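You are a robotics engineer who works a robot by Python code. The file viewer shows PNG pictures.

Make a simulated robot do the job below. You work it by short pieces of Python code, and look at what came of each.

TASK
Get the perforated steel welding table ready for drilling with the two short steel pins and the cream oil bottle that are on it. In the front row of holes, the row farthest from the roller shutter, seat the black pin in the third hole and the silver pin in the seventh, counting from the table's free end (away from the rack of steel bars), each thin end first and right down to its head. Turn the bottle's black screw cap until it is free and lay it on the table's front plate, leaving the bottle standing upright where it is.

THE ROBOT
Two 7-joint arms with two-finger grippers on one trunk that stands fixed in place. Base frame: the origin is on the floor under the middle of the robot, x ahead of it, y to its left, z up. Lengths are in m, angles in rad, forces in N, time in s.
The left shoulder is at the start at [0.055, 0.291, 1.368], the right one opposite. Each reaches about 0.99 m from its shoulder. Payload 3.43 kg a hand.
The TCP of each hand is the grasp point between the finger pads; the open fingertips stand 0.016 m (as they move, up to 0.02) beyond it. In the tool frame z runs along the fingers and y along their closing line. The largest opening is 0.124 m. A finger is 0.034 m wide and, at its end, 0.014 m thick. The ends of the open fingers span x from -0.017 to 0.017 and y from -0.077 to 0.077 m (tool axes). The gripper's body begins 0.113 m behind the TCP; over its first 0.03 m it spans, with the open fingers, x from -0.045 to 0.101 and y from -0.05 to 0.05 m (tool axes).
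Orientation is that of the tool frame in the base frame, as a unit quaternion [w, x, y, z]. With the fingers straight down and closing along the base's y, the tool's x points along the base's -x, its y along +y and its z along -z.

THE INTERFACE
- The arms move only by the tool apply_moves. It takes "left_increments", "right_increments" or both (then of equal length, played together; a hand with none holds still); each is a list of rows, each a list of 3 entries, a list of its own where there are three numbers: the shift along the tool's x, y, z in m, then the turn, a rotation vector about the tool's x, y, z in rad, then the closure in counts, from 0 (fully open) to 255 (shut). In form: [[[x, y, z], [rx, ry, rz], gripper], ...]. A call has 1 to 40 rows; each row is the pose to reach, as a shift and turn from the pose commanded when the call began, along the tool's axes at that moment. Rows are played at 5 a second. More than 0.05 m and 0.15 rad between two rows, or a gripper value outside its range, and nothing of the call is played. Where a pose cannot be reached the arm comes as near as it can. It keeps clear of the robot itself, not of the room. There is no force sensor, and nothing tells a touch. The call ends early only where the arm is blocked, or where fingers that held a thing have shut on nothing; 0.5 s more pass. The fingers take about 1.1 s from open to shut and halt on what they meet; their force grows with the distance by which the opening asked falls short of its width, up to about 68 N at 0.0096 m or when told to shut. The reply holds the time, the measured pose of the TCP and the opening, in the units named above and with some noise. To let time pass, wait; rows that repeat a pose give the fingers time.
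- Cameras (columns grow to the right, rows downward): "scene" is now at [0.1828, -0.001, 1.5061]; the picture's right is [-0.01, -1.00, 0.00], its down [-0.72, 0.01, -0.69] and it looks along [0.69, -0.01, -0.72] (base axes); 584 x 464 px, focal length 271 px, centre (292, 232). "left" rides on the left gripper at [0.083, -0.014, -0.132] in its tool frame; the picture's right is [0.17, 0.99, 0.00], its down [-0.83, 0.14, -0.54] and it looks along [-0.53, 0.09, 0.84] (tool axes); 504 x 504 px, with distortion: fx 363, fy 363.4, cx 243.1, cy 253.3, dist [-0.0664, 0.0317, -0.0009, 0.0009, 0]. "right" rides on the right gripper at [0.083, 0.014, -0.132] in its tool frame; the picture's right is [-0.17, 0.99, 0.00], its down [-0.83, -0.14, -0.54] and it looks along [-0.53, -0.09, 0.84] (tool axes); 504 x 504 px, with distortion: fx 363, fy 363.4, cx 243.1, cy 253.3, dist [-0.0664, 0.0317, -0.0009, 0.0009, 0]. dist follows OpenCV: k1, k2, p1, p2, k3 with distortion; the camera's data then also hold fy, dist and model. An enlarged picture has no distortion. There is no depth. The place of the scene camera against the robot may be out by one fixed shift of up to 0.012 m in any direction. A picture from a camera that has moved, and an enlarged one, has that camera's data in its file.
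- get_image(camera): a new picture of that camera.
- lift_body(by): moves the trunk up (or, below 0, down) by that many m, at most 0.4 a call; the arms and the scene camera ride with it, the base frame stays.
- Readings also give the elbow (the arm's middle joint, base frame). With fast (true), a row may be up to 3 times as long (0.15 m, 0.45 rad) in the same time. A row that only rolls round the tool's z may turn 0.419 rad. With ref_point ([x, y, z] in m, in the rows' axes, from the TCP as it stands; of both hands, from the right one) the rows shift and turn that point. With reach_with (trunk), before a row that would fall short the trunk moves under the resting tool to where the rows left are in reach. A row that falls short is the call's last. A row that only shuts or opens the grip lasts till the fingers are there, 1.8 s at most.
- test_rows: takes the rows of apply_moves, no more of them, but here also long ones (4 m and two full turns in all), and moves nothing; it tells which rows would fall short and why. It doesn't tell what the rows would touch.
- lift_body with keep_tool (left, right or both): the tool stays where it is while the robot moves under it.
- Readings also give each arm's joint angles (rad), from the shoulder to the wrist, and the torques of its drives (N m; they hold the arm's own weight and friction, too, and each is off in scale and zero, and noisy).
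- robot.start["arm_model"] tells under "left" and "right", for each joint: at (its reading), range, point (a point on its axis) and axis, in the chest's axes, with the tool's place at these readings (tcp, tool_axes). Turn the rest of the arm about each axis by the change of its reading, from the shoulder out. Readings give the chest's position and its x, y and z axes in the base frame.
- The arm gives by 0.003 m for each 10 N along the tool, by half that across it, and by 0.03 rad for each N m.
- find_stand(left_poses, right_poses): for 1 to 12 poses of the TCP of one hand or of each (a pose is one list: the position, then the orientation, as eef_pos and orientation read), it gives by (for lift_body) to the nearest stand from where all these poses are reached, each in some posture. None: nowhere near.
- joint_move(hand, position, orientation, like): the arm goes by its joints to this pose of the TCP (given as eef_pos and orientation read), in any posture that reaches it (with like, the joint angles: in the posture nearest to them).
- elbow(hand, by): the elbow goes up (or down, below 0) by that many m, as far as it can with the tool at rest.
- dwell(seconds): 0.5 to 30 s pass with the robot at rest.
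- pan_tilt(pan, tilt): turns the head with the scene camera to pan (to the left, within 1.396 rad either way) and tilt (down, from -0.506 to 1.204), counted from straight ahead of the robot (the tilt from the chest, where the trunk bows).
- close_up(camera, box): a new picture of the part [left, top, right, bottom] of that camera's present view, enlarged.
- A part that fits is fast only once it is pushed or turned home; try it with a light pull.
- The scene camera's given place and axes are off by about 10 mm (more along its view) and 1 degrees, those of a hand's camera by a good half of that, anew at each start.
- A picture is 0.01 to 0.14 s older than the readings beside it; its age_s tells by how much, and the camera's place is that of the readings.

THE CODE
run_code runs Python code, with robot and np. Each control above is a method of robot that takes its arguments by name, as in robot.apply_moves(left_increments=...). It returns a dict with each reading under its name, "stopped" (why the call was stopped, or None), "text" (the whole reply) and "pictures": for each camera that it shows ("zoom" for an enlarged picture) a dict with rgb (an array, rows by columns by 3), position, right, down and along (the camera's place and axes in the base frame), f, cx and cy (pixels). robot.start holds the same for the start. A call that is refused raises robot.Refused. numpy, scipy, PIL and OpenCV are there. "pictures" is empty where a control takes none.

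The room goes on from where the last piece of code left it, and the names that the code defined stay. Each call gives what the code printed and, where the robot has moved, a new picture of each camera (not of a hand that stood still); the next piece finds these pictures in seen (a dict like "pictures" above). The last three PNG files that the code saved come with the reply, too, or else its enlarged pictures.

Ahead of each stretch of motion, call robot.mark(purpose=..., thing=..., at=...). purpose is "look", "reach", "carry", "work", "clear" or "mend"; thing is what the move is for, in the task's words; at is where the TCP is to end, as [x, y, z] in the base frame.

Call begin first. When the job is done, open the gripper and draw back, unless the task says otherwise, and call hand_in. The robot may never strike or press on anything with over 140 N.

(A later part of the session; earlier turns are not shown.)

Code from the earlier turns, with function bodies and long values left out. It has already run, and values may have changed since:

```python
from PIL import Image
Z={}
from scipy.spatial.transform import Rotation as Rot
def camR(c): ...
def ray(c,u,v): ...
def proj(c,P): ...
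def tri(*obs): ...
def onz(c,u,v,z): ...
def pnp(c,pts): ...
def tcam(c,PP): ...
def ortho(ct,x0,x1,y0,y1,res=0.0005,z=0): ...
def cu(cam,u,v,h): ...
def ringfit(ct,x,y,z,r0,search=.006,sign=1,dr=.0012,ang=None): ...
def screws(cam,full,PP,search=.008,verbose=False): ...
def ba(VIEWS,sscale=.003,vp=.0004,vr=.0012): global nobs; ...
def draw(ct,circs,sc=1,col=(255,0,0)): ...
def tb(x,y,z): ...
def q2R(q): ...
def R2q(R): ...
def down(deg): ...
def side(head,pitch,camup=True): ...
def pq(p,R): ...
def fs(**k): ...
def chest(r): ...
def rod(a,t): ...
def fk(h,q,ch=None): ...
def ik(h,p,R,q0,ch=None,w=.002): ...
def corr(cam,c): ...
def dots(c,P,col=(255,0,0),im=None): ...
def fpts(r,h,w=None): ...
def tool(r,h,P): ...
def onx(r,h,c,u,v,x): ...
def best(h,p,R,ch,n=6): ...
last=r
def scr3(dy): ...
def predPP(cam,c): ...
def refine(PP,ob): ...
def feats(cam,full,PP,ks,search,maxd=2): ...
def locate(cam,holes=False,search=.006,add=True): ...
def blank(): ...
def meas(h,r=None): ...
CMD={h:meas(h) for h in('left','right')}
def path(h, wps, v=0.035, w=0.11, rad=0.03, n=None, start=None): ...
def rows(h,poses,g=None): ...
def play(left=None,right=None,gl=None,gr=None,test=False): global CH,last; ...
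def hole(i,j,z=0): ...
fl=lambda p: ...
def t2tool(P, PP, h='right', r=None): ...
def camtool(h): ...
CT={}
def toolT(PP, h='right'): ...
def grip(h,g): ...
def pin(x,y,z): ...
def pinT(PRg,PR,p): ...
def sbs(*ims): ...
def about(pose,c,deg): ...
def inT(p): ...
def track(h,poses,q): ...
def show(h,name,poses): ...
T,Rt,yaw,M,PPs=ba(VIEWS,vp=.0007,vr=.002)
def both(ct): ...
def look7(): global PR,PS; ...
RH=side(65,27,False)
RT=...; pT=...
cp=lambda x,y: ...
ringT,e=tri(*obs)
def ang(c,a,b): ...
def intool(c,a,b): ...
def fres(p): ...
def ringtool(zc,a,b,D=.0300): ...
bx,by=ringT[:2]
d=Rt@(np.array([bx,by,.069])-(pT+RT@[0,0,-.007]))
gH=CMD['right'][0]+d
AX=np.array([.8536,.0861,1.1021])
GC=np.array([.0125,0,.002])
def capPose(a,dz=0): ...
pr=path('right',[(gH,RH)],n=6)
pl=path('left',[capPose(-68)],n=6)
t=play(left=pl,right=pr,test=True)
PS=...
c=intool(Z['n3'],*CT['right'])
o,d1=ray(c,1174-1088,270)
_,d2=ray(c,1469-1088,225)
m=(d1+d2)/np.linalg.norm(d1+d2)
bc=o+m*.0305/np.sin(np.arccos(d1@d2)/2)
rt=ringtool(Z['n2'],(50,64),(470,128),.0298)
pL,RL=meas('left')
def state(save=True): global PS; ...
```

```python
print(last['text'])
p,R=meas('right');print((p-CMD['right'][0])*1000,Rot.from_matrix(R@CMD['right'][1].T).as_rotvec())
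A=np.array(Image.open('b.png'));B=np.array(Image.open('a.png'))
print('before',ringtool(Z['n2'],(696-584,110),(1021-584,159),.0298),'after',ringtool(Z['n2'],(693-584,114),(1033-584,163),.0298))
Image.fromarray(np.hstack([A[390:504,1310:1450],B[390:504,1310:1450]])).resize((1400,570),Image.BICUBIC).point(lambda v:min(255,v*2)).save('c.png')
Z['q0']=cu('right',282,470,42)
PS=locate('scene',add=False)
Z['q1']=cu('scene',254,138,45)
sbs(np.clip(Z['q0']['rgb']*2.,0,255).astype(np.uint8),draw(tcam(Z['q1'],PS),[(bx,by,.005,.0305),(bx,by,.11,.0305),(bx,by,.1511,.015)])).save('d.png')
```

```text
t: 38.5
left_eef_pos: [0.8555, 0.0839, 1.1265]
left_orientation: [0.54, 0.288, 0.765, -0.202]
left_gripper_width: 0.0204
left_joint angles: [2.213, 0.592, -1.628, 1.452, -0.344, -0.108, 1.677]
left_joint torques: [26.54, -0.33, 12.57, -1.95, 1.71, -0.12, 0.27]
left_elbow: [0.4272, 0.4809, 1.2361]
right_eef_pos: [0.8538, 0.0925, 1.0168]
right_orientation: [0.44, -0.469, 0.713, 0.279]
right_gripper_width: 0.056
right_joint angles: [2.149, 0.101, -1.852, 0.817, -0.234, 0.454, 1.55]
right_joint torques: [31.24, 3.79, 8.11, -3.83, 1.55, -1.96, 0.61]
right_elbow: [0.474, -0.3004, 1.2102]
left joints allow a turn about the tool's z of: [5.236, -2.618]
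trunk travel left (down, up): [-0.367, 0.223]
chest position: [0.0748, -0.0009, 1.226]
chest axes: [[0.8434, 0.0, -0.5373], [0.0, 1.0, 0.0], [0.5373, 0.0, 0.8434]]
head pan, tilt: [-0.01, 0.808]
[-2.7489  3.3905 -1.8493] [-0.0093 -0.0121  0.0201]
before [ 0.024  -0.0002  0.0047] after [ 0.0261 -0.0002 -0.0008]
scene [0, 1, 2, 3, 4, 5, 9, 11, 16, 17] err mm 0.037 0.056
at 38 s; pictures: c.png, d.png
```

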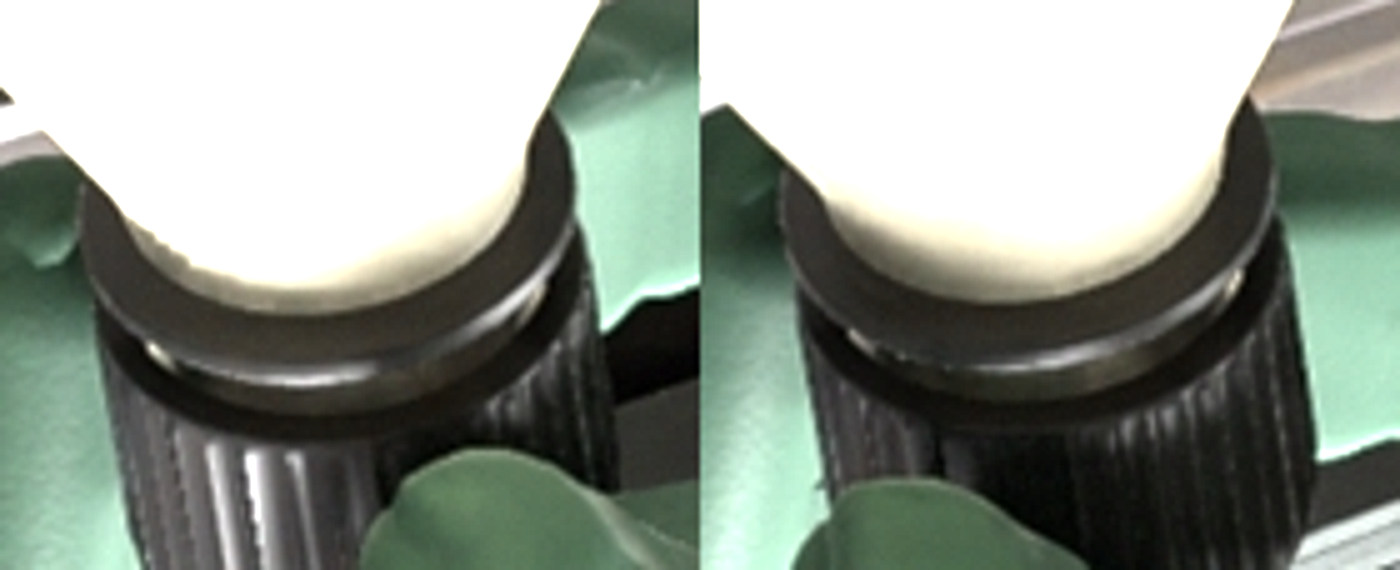

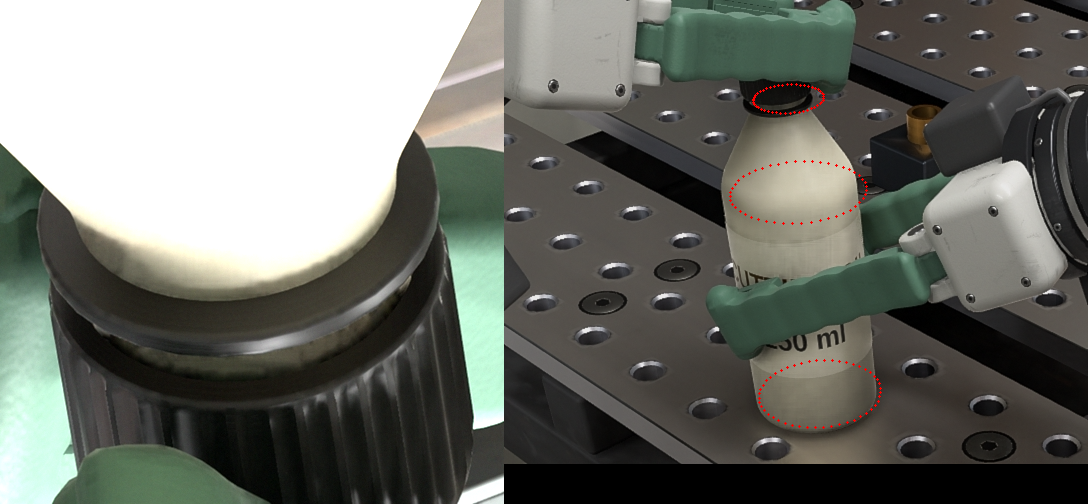

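```python
def rstat():
    p,R=meas('right');print('right dev',((p-CMD['right'][0])*1000-[1,2.6,-1.9]).round(1),(Rot.from_matrix(R@CMD['right'][1].T).as_rotvec()-[-.002,.007,-.008]).round(3),last['right_gripper_width'],last['right_joint torques'])
play(left=[CMD['left']],right=[CMD['right']],gl=[255],gr=[165]);rstat()
state();Image.open('a.png').save('b.png')
play(left=[capPose(a,(a+68)/360*.003) for a in(-38,-34,-29,-25)]);rstat()
state()
Z['q2']=cu('right',282,470,42)
sbs(*[np.clip(Z[k]['rgb']*2.,0,255).astype(np.uint8) for k in('q0','q2')]).save('c.png')
```

```text
t 39.2 stopped None chest [ 0.0748 -0.0009  1.226 ]
["left joints allow a turn about the tool's z of: [5.236, -2.618]", "right joints allow a turn about the tool's z of: [3.316, -5.236]"]
left [0.8556 0.0838 1.1265] err mm [ 1.4 -2.   1.3] rot [-0.004 -0.006 -0.016] w 0.0204 
 q [2.211, 0.592, -1.628, 1.454, -0.344, -0.115, 1.677] tq [26.69, 0.79, 12.24, -1.85, 1.94, -0.29, 0.3] elbow [0.4272, 0.4809, 1.2361]
right [0.8539 0.0924 1.0168] err mm [-2.6  3.3 -1.8] rot [-0.008 -0.013  0.023] w 0.0555 
 q [2.149, 0.099, -1.852, 0.813, -0.234, 0.461, 1.548] tq [30.84, 3.95, 8.58, -4.58, 1.67, -1.8, 0.61] elbow [0.474, -0.3004, 1.2102]
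right dev [-3.6  0.7  0.1] [-0.006 -0.02   0.031] 0.0555 [30.84, 3.95, 8.58, -4.58, 1.67, -1.8, 0.61]
t 40.4 stopped None chest [ 0.0748 -0.0014  1.2238]
["left joints allow a turn about the tool's z of: [5.411, -2.793]"]
left [0.8552 0.0843 1.1268] err mm [ 0.7 -2.   1.5] rot [-0.003 -0.007 -0.013] w 0.0202 
 q [2.231, 0.546, -1.628, 1.564, -0.428, -0.496, 1.861] tq [26.23, -0.8, 12.25, -1.82, 1.82, -0.57, 0.17] elbow [0.4349, 0.4646, 1.2414]
right dev [-4.   0.8  0.2] [-0.003 -0.023  0.03 ] 0.0555 [31.86, 4.64, 8.07, -4.68, 1.51, -1.91, 0.7]
at 40 s; pictures: scene, left, b.png, a.png, c.png
```

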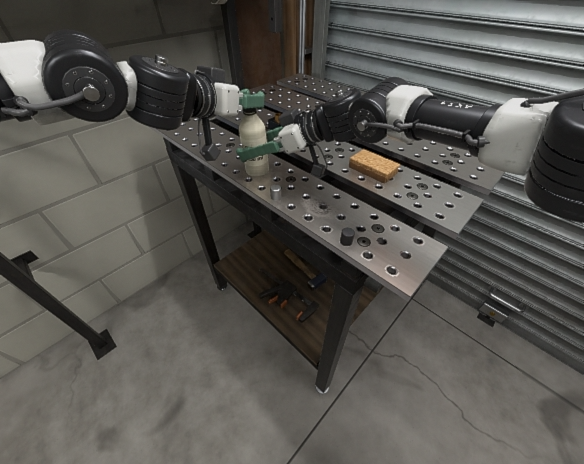

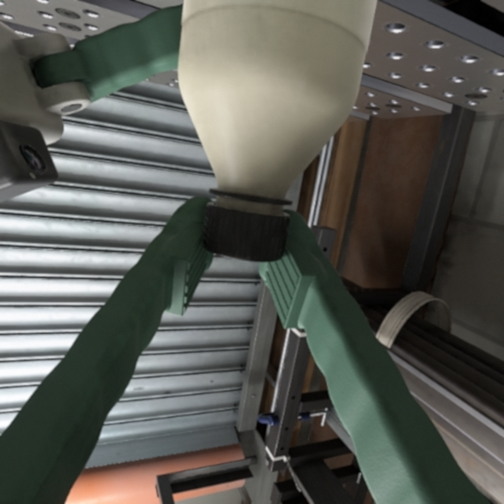

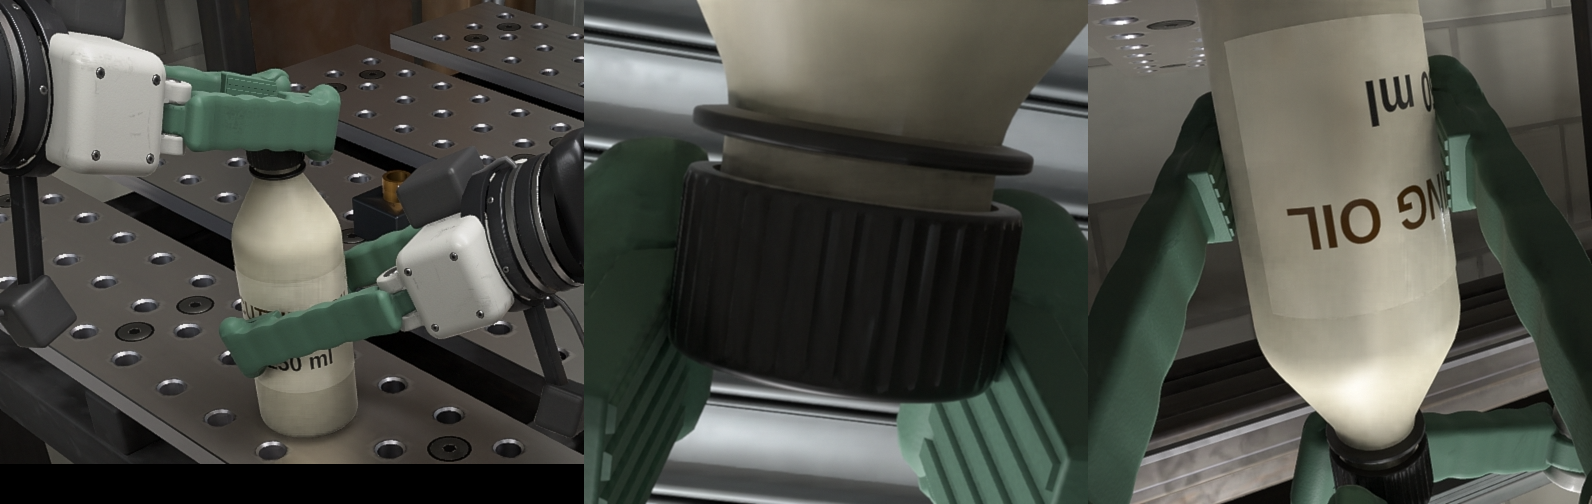

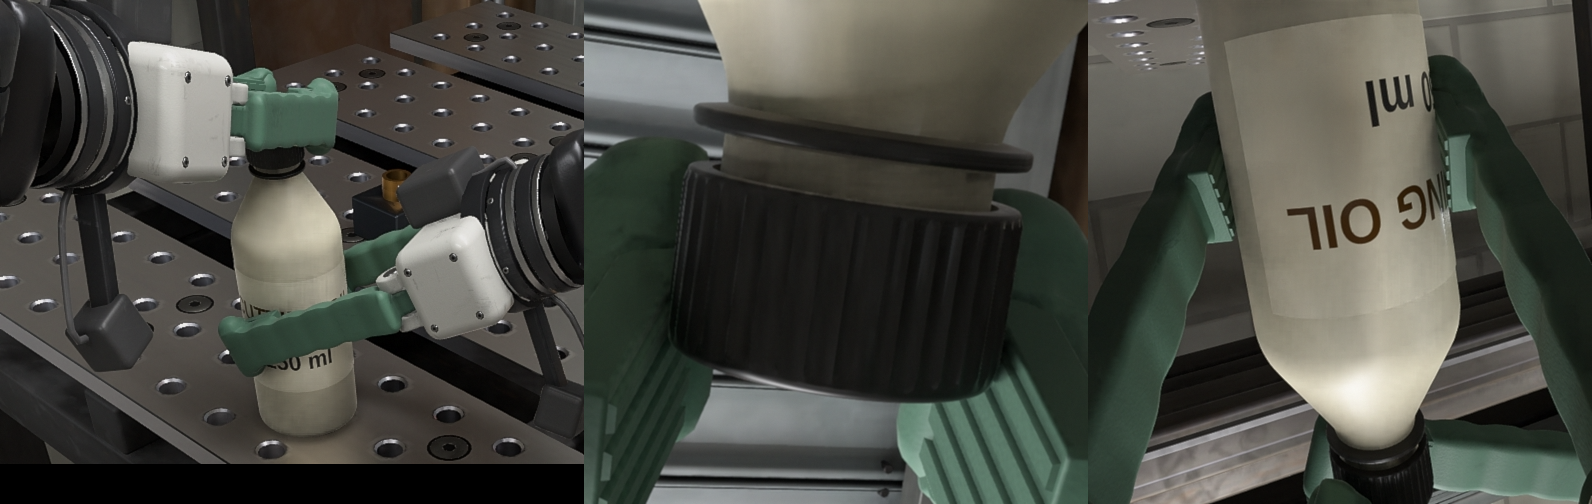

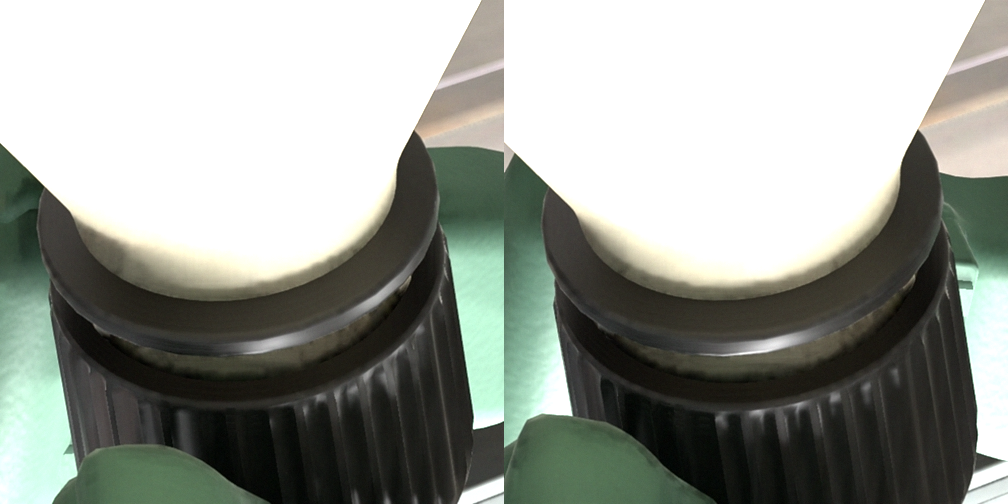

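```python
def capPose(a,dz=0,f=0):
    R=side(a,20,False);h=np.radians(a);return AX+[0,0,.0044+.006+dz]+f*np.array([np.cos(h),np.sin(h),0])-R@GC,R
def angs(a0,a1,step=7.5):
    n=int(np.ceil(abs(a1-a0)/step+1.5));sp=np.minimum(1,np.minimum(np.arange(1,n+1),np.arange(n,0,-1))/2.4);return a0+(a1-a0)*np.cumsum(sp)/sp.sum()
aa=angs(-25,17,6.5)
play(left=[capPose(a,(a+68)/360*.003,np.interp(a,[-25,-10],[.001,.0055])) for a in aa]);rstat()
state()
```

```text
t 42.4 stopped None chest [ 0.0749 -0.0013  1.2233]
["left joints allow a turn about the tool's z of: [2.618, -3.316]"]
left [0.8599 0.0883 1.1271] err mm [-0.  -1.3  1.5] rot [-0.009  0.002 -0.001] w 0.0202 
 q [2.108, 0.072, -1.267, 1.182, -1.25, -1.312, 2.522] tq [26.54, 0.28, 9.2, -0.74, 0.42, -1.34, 0.08] elbow [0.4779, 0.2859, 1.2106]
right dev [-1.8 -1.5  0.4] [ 0.005 -0.018  0.01 ] 0.0555 [31.28, 1.76, 7.95, -2.68, 1.62, -0.7, 0.21]
at 42 s; pictures: scene, left, a.png
```

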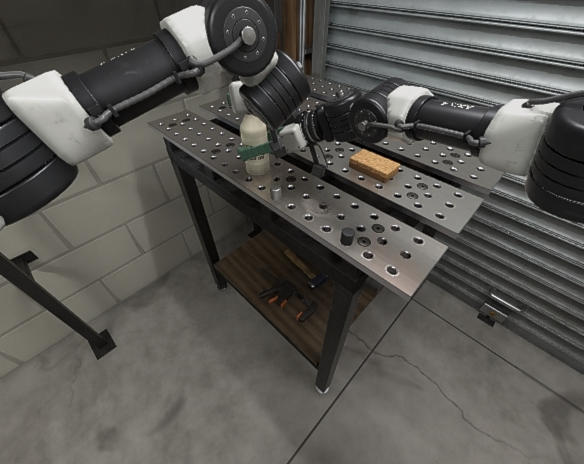

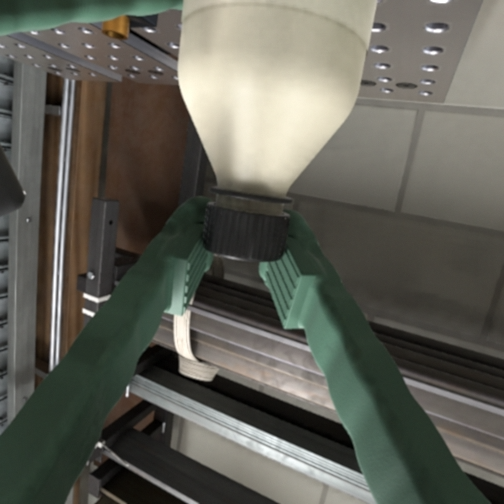

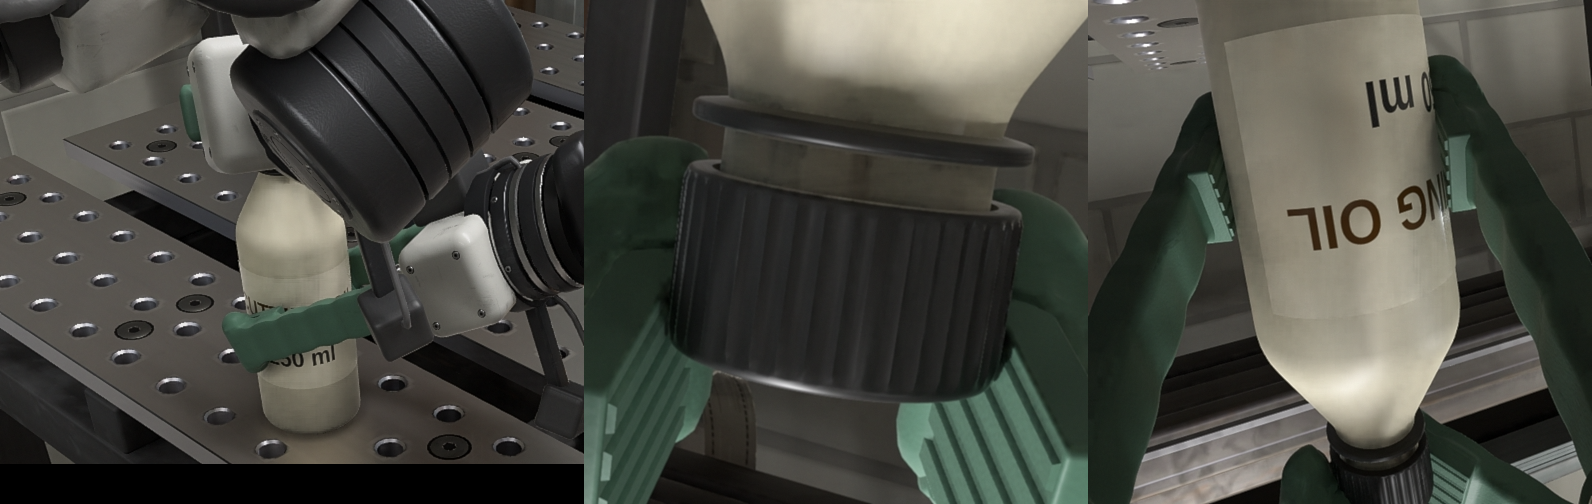

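```python
DZ=.001;F=.0055
robot.mark(purpose='work',thing="bottle's black screw cap",at=fl(capPose(-68,DZ,F)[0]))
grip('left',178);rstat()
Z['o1']=cu('left',244,225,62);ro1=dict(last);co1=CMD['left']
play(left=[capPose(a,DZ,F) for a in angs(17,-68,8.2)]);rstat()
Z['o2']=cu('left',244,225,62);ro2=dict(last);co2=CMD['left']
sbs(Z['o1']['rgb'],Z['o2']['rgb']).save('a.png')
```

```text
t 43.2 stopped None chest [0.0745 0.0005 1.2218]
["left joints allow a turn about the tool's z of: [2.618, -3.316]"]
left [0.8599 0.0885 1.1267] err mm [-0.  -1.1  1.1] rot [-0.001 -0.004  0.003] w 0.037 
 q [2.108, 0.072, -1.276, 1.187, -1.244, -1.321, 2.522] tq [28.41, -0.39, 9.04, 0.2, 1.01, -0.93, 0.08] elbow [0.4779, 0.2859, 1.2106]
right dev [-1.3 -3.1  0.3] [ 0.002 -0.003  0.009] 0.0555 [29.75, -1.71, 9.02, -0.16, 2.28, 0.03, -0.18]
t 46.1 stopped None chest [ 0.0736 -0.      1.2276]
["left joints allow a turn about the tool's z of: [5.236, -2.793]"]
left [0.8558 0.0782 1.1276] err mm [ 0.5 -1.8  1.7] rot [ 0.004  0.    -0.003] w 0.037 
 q [2.204, 0.461, -1.642, 0.972, -0.391, 0.663, 1.382] tq [28.33, -0.09, 10.97, -2.38, 2.24, 0.09, 0.09] elbow [0.449, 0.433, 1.2401]
right dev [-0.9 -1.9  0.8] [ 0.004 -0.003  0.011] 0.0555 [30.41, -0.67, 9.08, -1.34, 2.13, 0.04, -0.3]
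at 46 s; pictures: scene, left, a.png
```

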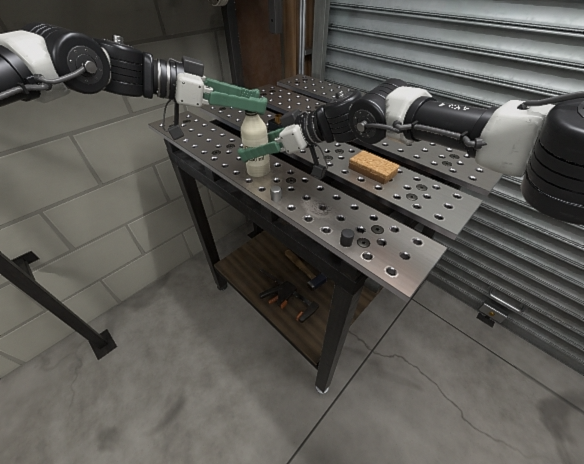

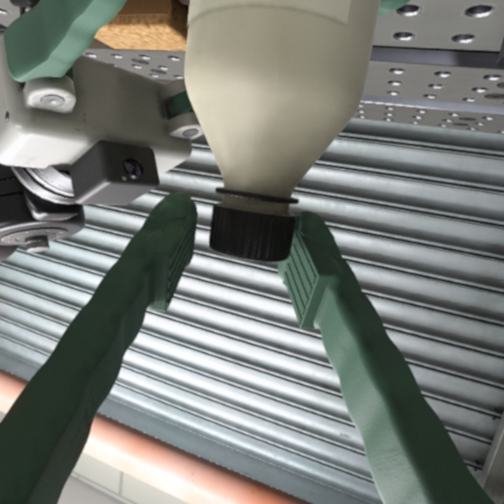

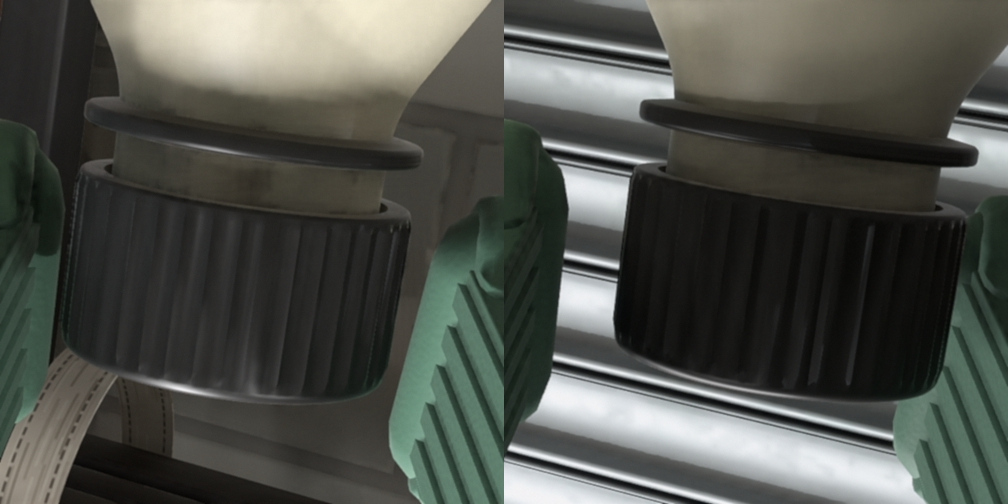

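```python
E=[]
for k,r_,c_,a,b in[('o1',ro1,co1,(84,108),(423,156)),('o2',ro2,co2,(639-504,110),(979-504,156))]:
    rt=ringtool(Z[k],a,b,.0298);p,R=meas('left',r_);print(rt,p+R@rt,c_[0]+c_[1]@rt);E.append(c_[0]+c_[1]@rt)
# pivot from the two sideways readings (the accurate direction)
Y=np.array([co1[1][:2,1],co2[1][:2,1]]);AX[:2]=np.linalg.solve(Y,[Y[0]@E[0][:2],Y[1]@E[1][:2]])*.8+AX[:2]*.2;print(AX)
PITCH=.0046
def stroke(a0=-68,a1=17,g=240,extra=0):
    global DZ
    play(left=[capPose(a0,DZ,F)]*2,gl=[190,g])
    Z['st0']=cu('left',244,225,62)
    if not .016<last['left_gripper_width']<.028: print('bad grip');return
    play(left=[capPose(a,DZ+(a-a0)/360*PITCH+extra*(a-a0)/(a1-a0),F) for a in angs(a0,a1,7.5)]);rstat()
    DZ+=(a1-a0)/360*PITCH
    state(False);sbs(Z['st0']['rgb'],Z['n2']['rgb'],Z['n3']['rgb']).save('a.png')
stroke()
```

```text
[ 0.026  -0.0025 -0.    ] [0.8522 0.0835 1.1022] [0.8521 0.0847 1.1012]
[ 0.0268  0.0019 -0.0003] [0.8541 0.0878 1.1026] [0.8535 0.0895 1.1009]
[0.8546 0.0859 1.1021]
t 47.4 stopped None chest [0.0736 0.0001 1.2276]
["left joints allow a turn about the tool's z of: [5.236, -2.793]"]
left [0.858  0.0784 1.1275] err mm [ 0.5 -0.2  1.6] rot [ 0.002 -0.002 -0.006] w 0.0204 
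 q [2.203, 0.449, -1.644, 0.951, -0.389, 0.674, 1.377] tq [29.75, -0.85, 10.42, -3.13, 2.25, -0.01, 0.16] elbow [0.4475, 0.4273, 1.2376]
t 50.5 stopped None chest [ 0.0745 -0.001   1.2256]
["left joints allow a turn about the tool's z of: [2.443, -3.316]"]
left [0.8627 0.0889 1.1273] err mm [0.6 0.7 0.3] rot [-0.     0.006  0.   ] w 0.0204 
 q [2.1, 0.07, -1.258, 1.171, -1.218, -1.319, 2.473] tq [30.31, -2.57, 10.29, 0.25, 1.5, -1.47, 0.2] elbow [0.4784, 0.2864, 1.2098]
right dev [-1.2 -2.8  0.4] [ 0.008 -0.012  0.009] 0.0555 [28.98, -1.74, 8.54, 0.68, 1.72, 0.22, -0.09]
at 50 s; pictures: scene, left, a.png
```

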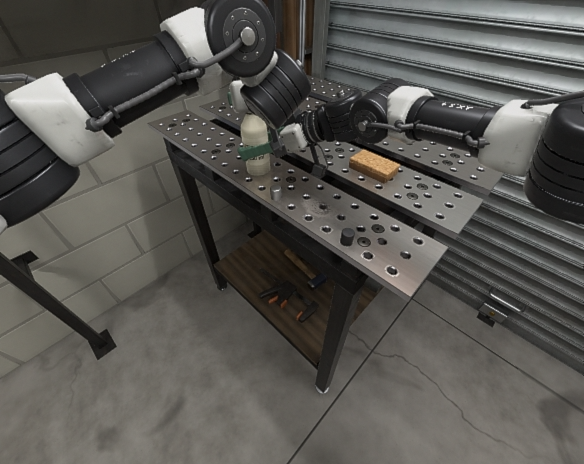

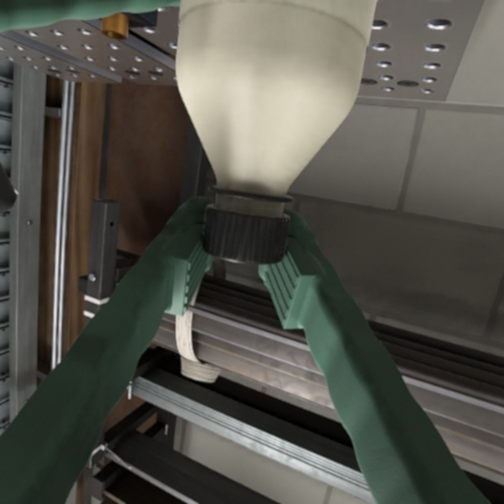

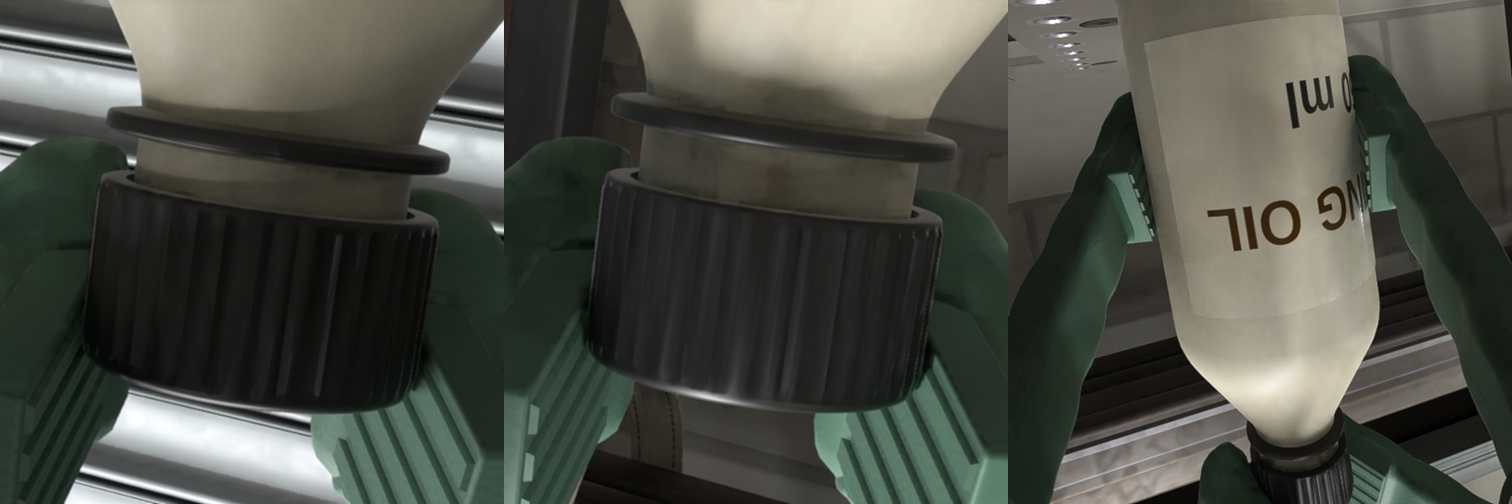

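```python
def back(a0=17,a1=-68):
    grip('left',178)
    play(left=[capPose(a,DZ,F) for a in angs(a0,a1,8.2)])
back();stroke(extra=.0015)
```

```text
t 51.2 stopped None chest [ 0.0742 -0.0013  1.2256]
["left joints allow a turn about the tool's z of: [2.443, -3.316]"]
left [0.8624 0.0859 1.1281] err mm [ 0.3 -2.3  1.1] rot [-0.001 -0.002 -0.001] w 0.0377 
 q [2.1, 0.07, -1.265, 1.176, -1.21, -1.323, 2.477] tq [27.99, -0.49, 9.1, 0.13, 1.12, -1.02, 0.2] elbow [0.4784, 0.2864, 1.2098]
t 54.1 stopped None chest [ 0.0742 -0.0013  1.2254]
["left joints allow a turn about the tool's z of: [5.236, -2.793]"]
left [0.8577 0.0778 1.1274] err mm [ 0.2 -0.8  0.4] rot [-0.001 -0.007 -0.006] w 0.0377 
 q [2.218, 0.454, -1.665, 0.965, -0.363, 0.672, 1.401] tq [29.32, -0.48, 10.24, -2.41, 2.04, 0.08, 0.19] elbow [0.4523, 0.4297, 1.24]
t 55.2 stopped None chest [ 0.0742 -0.0012  1.2254]
["left joints allow a turn about the tool's z of: [5.236, -2.793]"]
left [0.8586 0.0777 1.1281] err mm [ 1.1 -0.9  1.1] rot [ 0.    -0.008 -0.005] w 0.0195 
 q [2.218, 0.456, -1.665, 0.965, -0.365, 0.674, 1.4] tq [30.03, -2.63, 10.73, -2.03, 2.11, 0.37, 0.1] elbow [0.4523, 0.4297, 1.24]
t 58.2 stopped None chest [ 0.0744 -0.0007  1.2254]
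["left joints allow a turn about the tool's z of: [2.443, -3.316]"]
left [0.8628 0.0887 1.1293] err mm [ 0.7  0.5 -0.3] rot [ 0.004  0.002 -0.002] w 0.0195 
 q [2.112, 0.072, -1.276, 1.176, -1.227, -1.307, 2.494] tq [30.97, -2.08, 10.91, 1.11, 1.6, -1.61, 0.22] elbow [0.4768, 0.286, 1.2142]
right dev [-0.5 -2.5  1.5] [ 0.007 -0.019  0.008] 0.0555 [28.93, -1.47, 8.0, -0.71, 1.51, -0.07, 0.13]
at 58 s; pictures: scene, a.png
```

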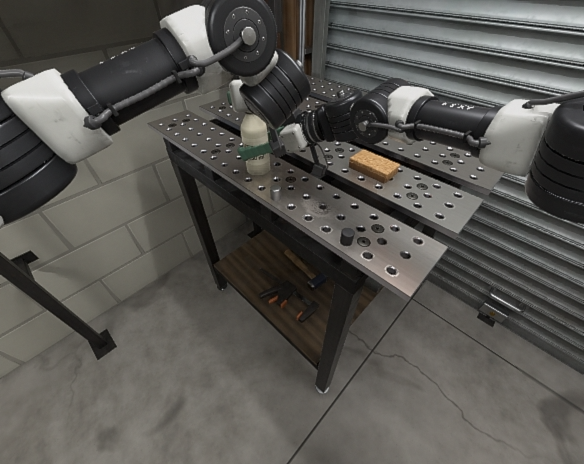

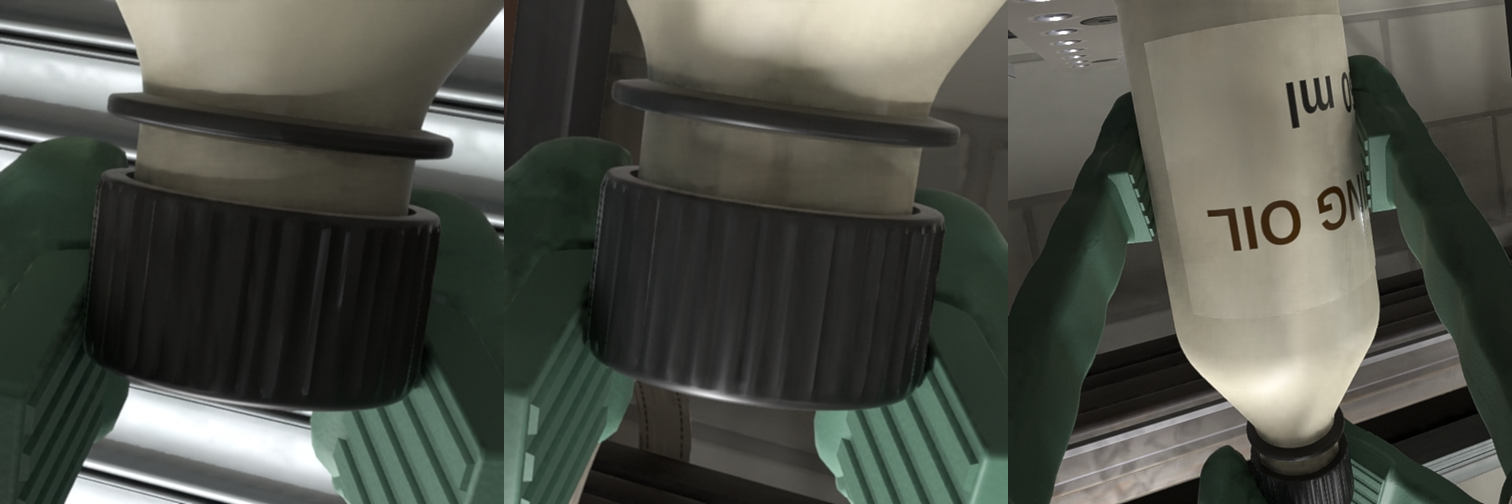

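```python
back();stroke(extra=.0015)
```

```text
t 58.9 stopped None chest [ 0.074  -0.0002  1.2255]
["left joints allow a turn about the tool's z of: [2.443, -3.316]"]
left [0.8617 0.0866 1.1302] err mm [-0.4 -1.6  0.6] rot [ 0.001 -0.006 -0.007] w 0.0377 
 q [2.112, 0.072, -1.279, 1.182, -1.225, -1.314, 2.499] tq [27.96, -0.64, 9.52, 0.21, 1.07, -0.97, 0.07] elbow [0.4768, 0.286, 1.2142]
t 61.8 stopped None chest [ 0.0739 -0.0002  1.2259]
["left joints allow a turn about the tool's z of: [5.236, -2.793]"]
left [0.8557 0.0771 1.1282] err mm [-1.8 -1.5  0.1] rot [-0.002 -0.007 -0.001] w 0.0377 
 q [2.218, 0.459, -1.665, 0.976, -0.36, 0.661, 1.408] tq [29.58, -1.36, 10.28, -2.84, 2.24, 0.11, 0.13] elbow [0.4493, 0.4332, 1.2405]
t 62.9 stopped None chest [0.073  0.0009 1.2251]
["left joints allow a turn about the tool's z of: [5.236, -2.793]"]
left [0.8581 0.0777 1.1288] err mm [ 0.6 -0.9  0.7] rot [-0.    -0.008  0.   ] w 0.0204 
 q [2.218, 0.457, -1.665, 0.972, -0.36, 0.665, 1.407] tq [28.82, -1.66, 11.34, -1.92, 2.27, 0.52, 0.19] elbow [0.448, 0.4317, 1.2382]
t 65.9 stopped None chest [0.0731 0.0005 1.2249]
["left joints allow a turn about the tool's z of: [2.443, -3.316]"]
left [0.8626 0.0889 1.1328] err mm [0.5 0.7 2.1] rot [ 0.003 -0.009 -0.001] w 0.0204 
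 q [2.11, 0.072, -1.272, 1.182, -1.218, -1.319, 2.487] tq [26.92, -2.69, 9.47, 0.96, 0.86, -0.57, 0.07] elbow [0.4756, 0.2874, 1.212]
right dev [-1.4 -2.4  0.4] [ 0.009 -0.008  0.012] 0.0555 [30.83, -2.15, 9.13, -0.96, 2.05, -0.33, -0.01]
at 66 s; pictures: scene, left, a.png
```

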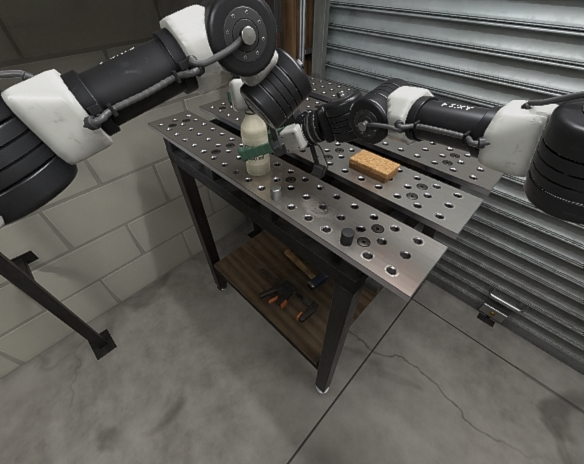

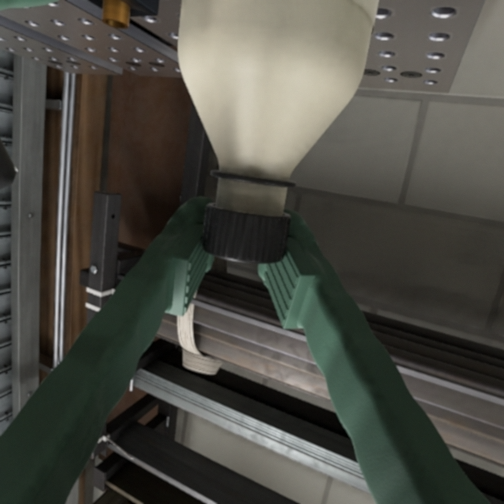

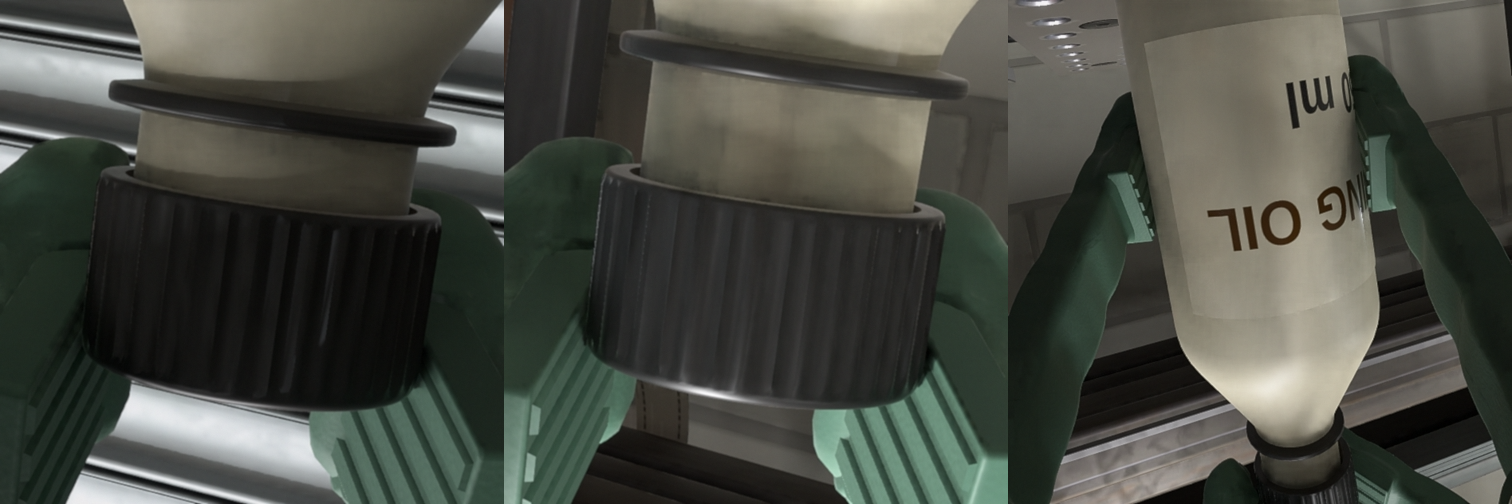

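```python
CB=np.array([.0209,0,-.0023])
RP=side(-45,14,False);spot=tb(.525,-.0256,0);spot[2]=.951
gP=spot+[0,0,.0016]-RP@CB
p,R=CMD['left']
up=[(p+[0,0,z],R) for z in(.004,.012,.024)]
mid=tb(.50,-.02,0);mid[2]=p[2]+.03
ps=up+path('left',[(p+[0,0,.036],R),(mid,side(-25,18,False)),(gP+[0,0,.06],RP),(gP+[0,0,.004],RP)],start=up[-1],rad=.02,v=.03)
print(np.array([np.r_[inT(a+R_@CB),inT(a+R_@[.101,-.014,-.113])] for a,R_ in ps]))
t=play(left=ps,test=True)
```

```text
[[ 0.4159 -0.044   0.1661  0.2933  0.0054  0.1287]
 [ 0.4159 -0.044   0.1741  0.2933  0.0054  0.1367]
 [ 0.4159 -0.044   0.1861  0.2933  0.0054  0.1487]
 [ 0.4174 -0.0434  0.1947  0.2955  0.0076  0.1572]
 [ 0.4259 -0.0398  0.1973  0.3084  0.0205  0.1594]
 [ 0.4378 -0.0349  0.1964  0.3276  0.0376  0.1578]
 [ 0.4497 -0.03    0.1954  0.3482  0.0538  0.1562]
 [ 0.4617 -0.0252  0.1945  0.37    0.0688  0.1545]
 [ 0.4738 -0.0206  0.1936  0.3929  0.0827  0.1529]
 [ 0.4859 -0.016   0.1926  0.4168  0.0953  0.1513]
 [ 0.4967 -0.0132  0.1851  0.4393  0.1042  0.1428]
 [ 0.5039 -0.0151  0.1604  0.4566  0.106   0.1162]
 [ 0.5102 -0.0182  0.1313  0.4726  0.1056  0.0852]
 [ 0.5165 -0.0213  0.1023  0.4889  0.1043  0.0541]
 [ 0.5224 -0.0243  0.0732  0.5043  0.1023  0.0231]
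 [ 0.525  -0.0256  0.0439  0.511   0.1012 -0.0071]
 [ 0.525  -0.0256  0.0192  0.511   0.1012 -0.0317]
 [ 0.525  -0.0256  0.0069  0.511   0.1012 -0.0441]]
every row is in reach
at 66 s; pictures: scene
```

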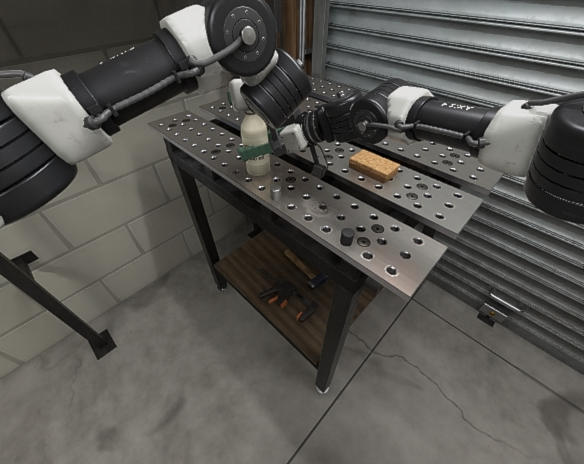

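```python
ps=ps[:-1]+[(gP+[0,0,.008],RP),(gP+[0,0,.004],RP)]
robot.mark(purpose='carry',thing="bottle's black screw cap",at=fl(gP))
play(left=ps);rstat()
PS=locate('scene',add=False)
Z['p1']=cu('scene',*proj(tcam(seen['scene'],PS),[.525,-.0256,.015])[0],16);Z['p2']=cu('left',244,215,75);Z['p3']=cu('scene',245,135,55)
sbs(draw(tcam(Z['p1'],PS),[(.523,-.026,0,.015)]),Z['p2']['rgb'],Z['p3']['rgb']).save('a.png')
```

```text
t 70.0 stopped None chest [0.073  0.0007 1.225 ]
["left joints allow a turn about the tool's z of: [5.061, -3.84]"]
left [0.9234 0.1709 0.9761] err mm [ 1.   0.4 -0.2] rot [-0.004 -0.003  0.002] w 0.0204 
 q [1.864, 0.518, -1.525, 0.934, -0.093, 0.339, 1.333] tq [28.67, 0.94, 10.48, -0.4, 2.47, 0.12, 0.12] elbow [0.4281, 0.4513, 1.1221]
right dev [-1.5 -2.6  0.4] [ 0.004 -0.003  0.011] 0.0555 [30.27, -0.96, 7.98, 0.3, 1.76, -0.04, -0.11]
scene [0, 1, 2, 3, 4, 5, 9, 10, 11] err mm 0.04 0.078
at 70 s; pictures: scene, left, a.png
```

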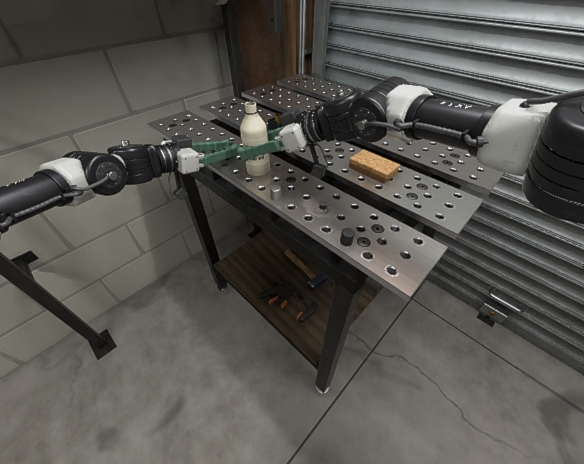

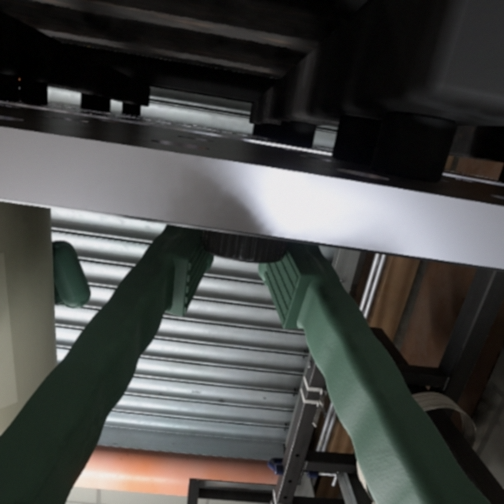

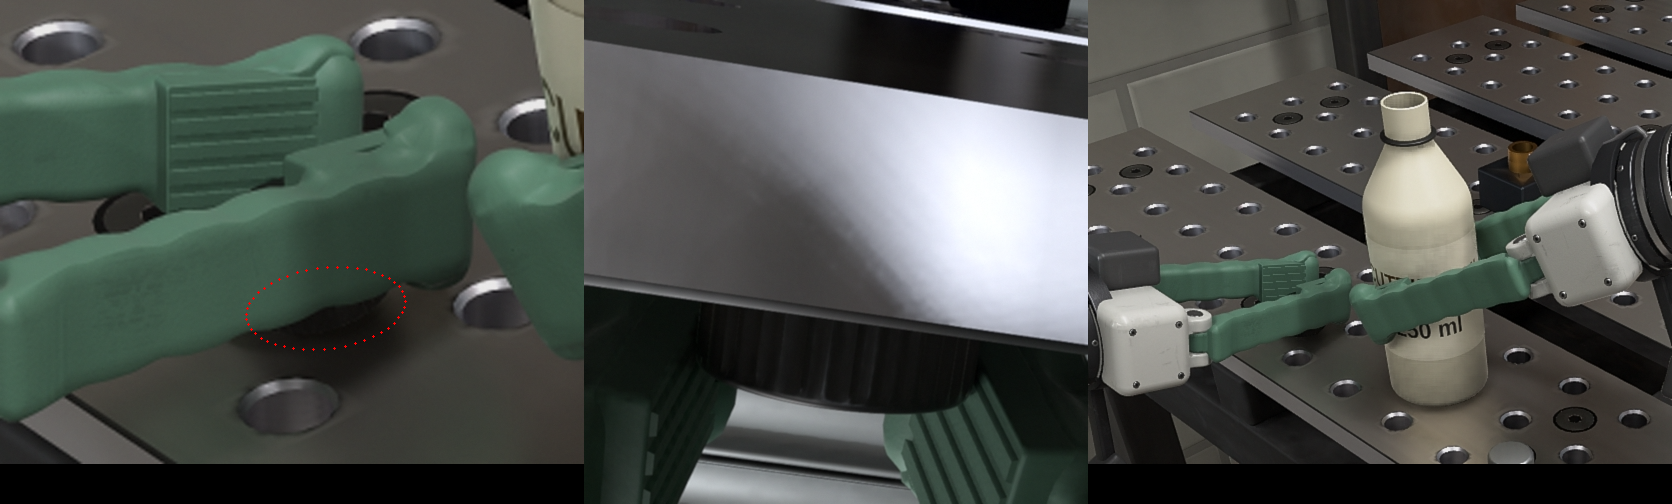

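```python
play(left=[(gP+[0,0,.002],RP),(gP+[0,0,.0003],RP)])
robot.mark(purpose='clear',thing='cap and oil bottle',at=fl(gP-RP[:,2]*.13+[0,0,.1]))
play(left=[CMD['left']],right=[CMD['right']],gl=[150],gr=[70])
Z['p1']=cu('scene',*proj(tcam(seen['scene'],PS),[.525,-.0256,.015])[0],16);Z['p2']=cu('left',244,215,100);Z['p3']=cu('scene',245,135,55)
sbs(draw(tcam(Z['p1'],PS),[(.523,-.026,0,.015)]),Z['p2']['rgb'],Z['p3']['rgb']).save('a.png')
```

```text
t 70.7 stopped None chest [0.0729 0.0008 1.2249]
["left joints allow a turn about the tool's z of: [5.061, -3.84]"]
left [0.9235 0.1699 0.9744] err mm [ 1.1 -0.6  1.8] rot [-0.002 -0.002  0.   ] w 0.0194 
 q [1.859, 0.513, -1.522, 0.93, -0.089, 0.337, 1.33] tq [28.24, 0.62, 9.8, -0.12, 2.01, 0.17, 0.07] elbow [0.4284, 0.4527, 1.1175]
t 71.4 stopped None chest [0.073  0.0008 1.2249]
["left joints allow a turn about the tool's z of: [5.061, -3.84]", "right joints allow a turn about the tool's z of: [3.316, -5.236]"]
left [0.9228 0.1697 0.9725] err mm [ 0.4 -0.8 -0.1] rot [-0.001 -0.003  0.001] w 0.0509 
 q [1.857, 0.513, -1.522, 0.93, -0.087, 0.339, 1.33] tq [27.97, 0.79, 10.2, -0.66, 2.48, 0.22, 0.09] elbow [0.4285, 0.4512, 1.1176]
right [0.856  0.0891 1.0171] err mm [-0.5 -0.  -1.5] rot [0.001 0.004 0.004] w 0.0896 
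 q [2.143, 0.103, -1.838, 0.81, -0.244, 0.452, 1.559] tq [30.78, -1.22, 8.77, -0.74, 1.95, 0.08, -0.14] elbow [0.4768, -0.3009, 1.2061]
at 71 s; pictures: scene, right, left, a.png
```

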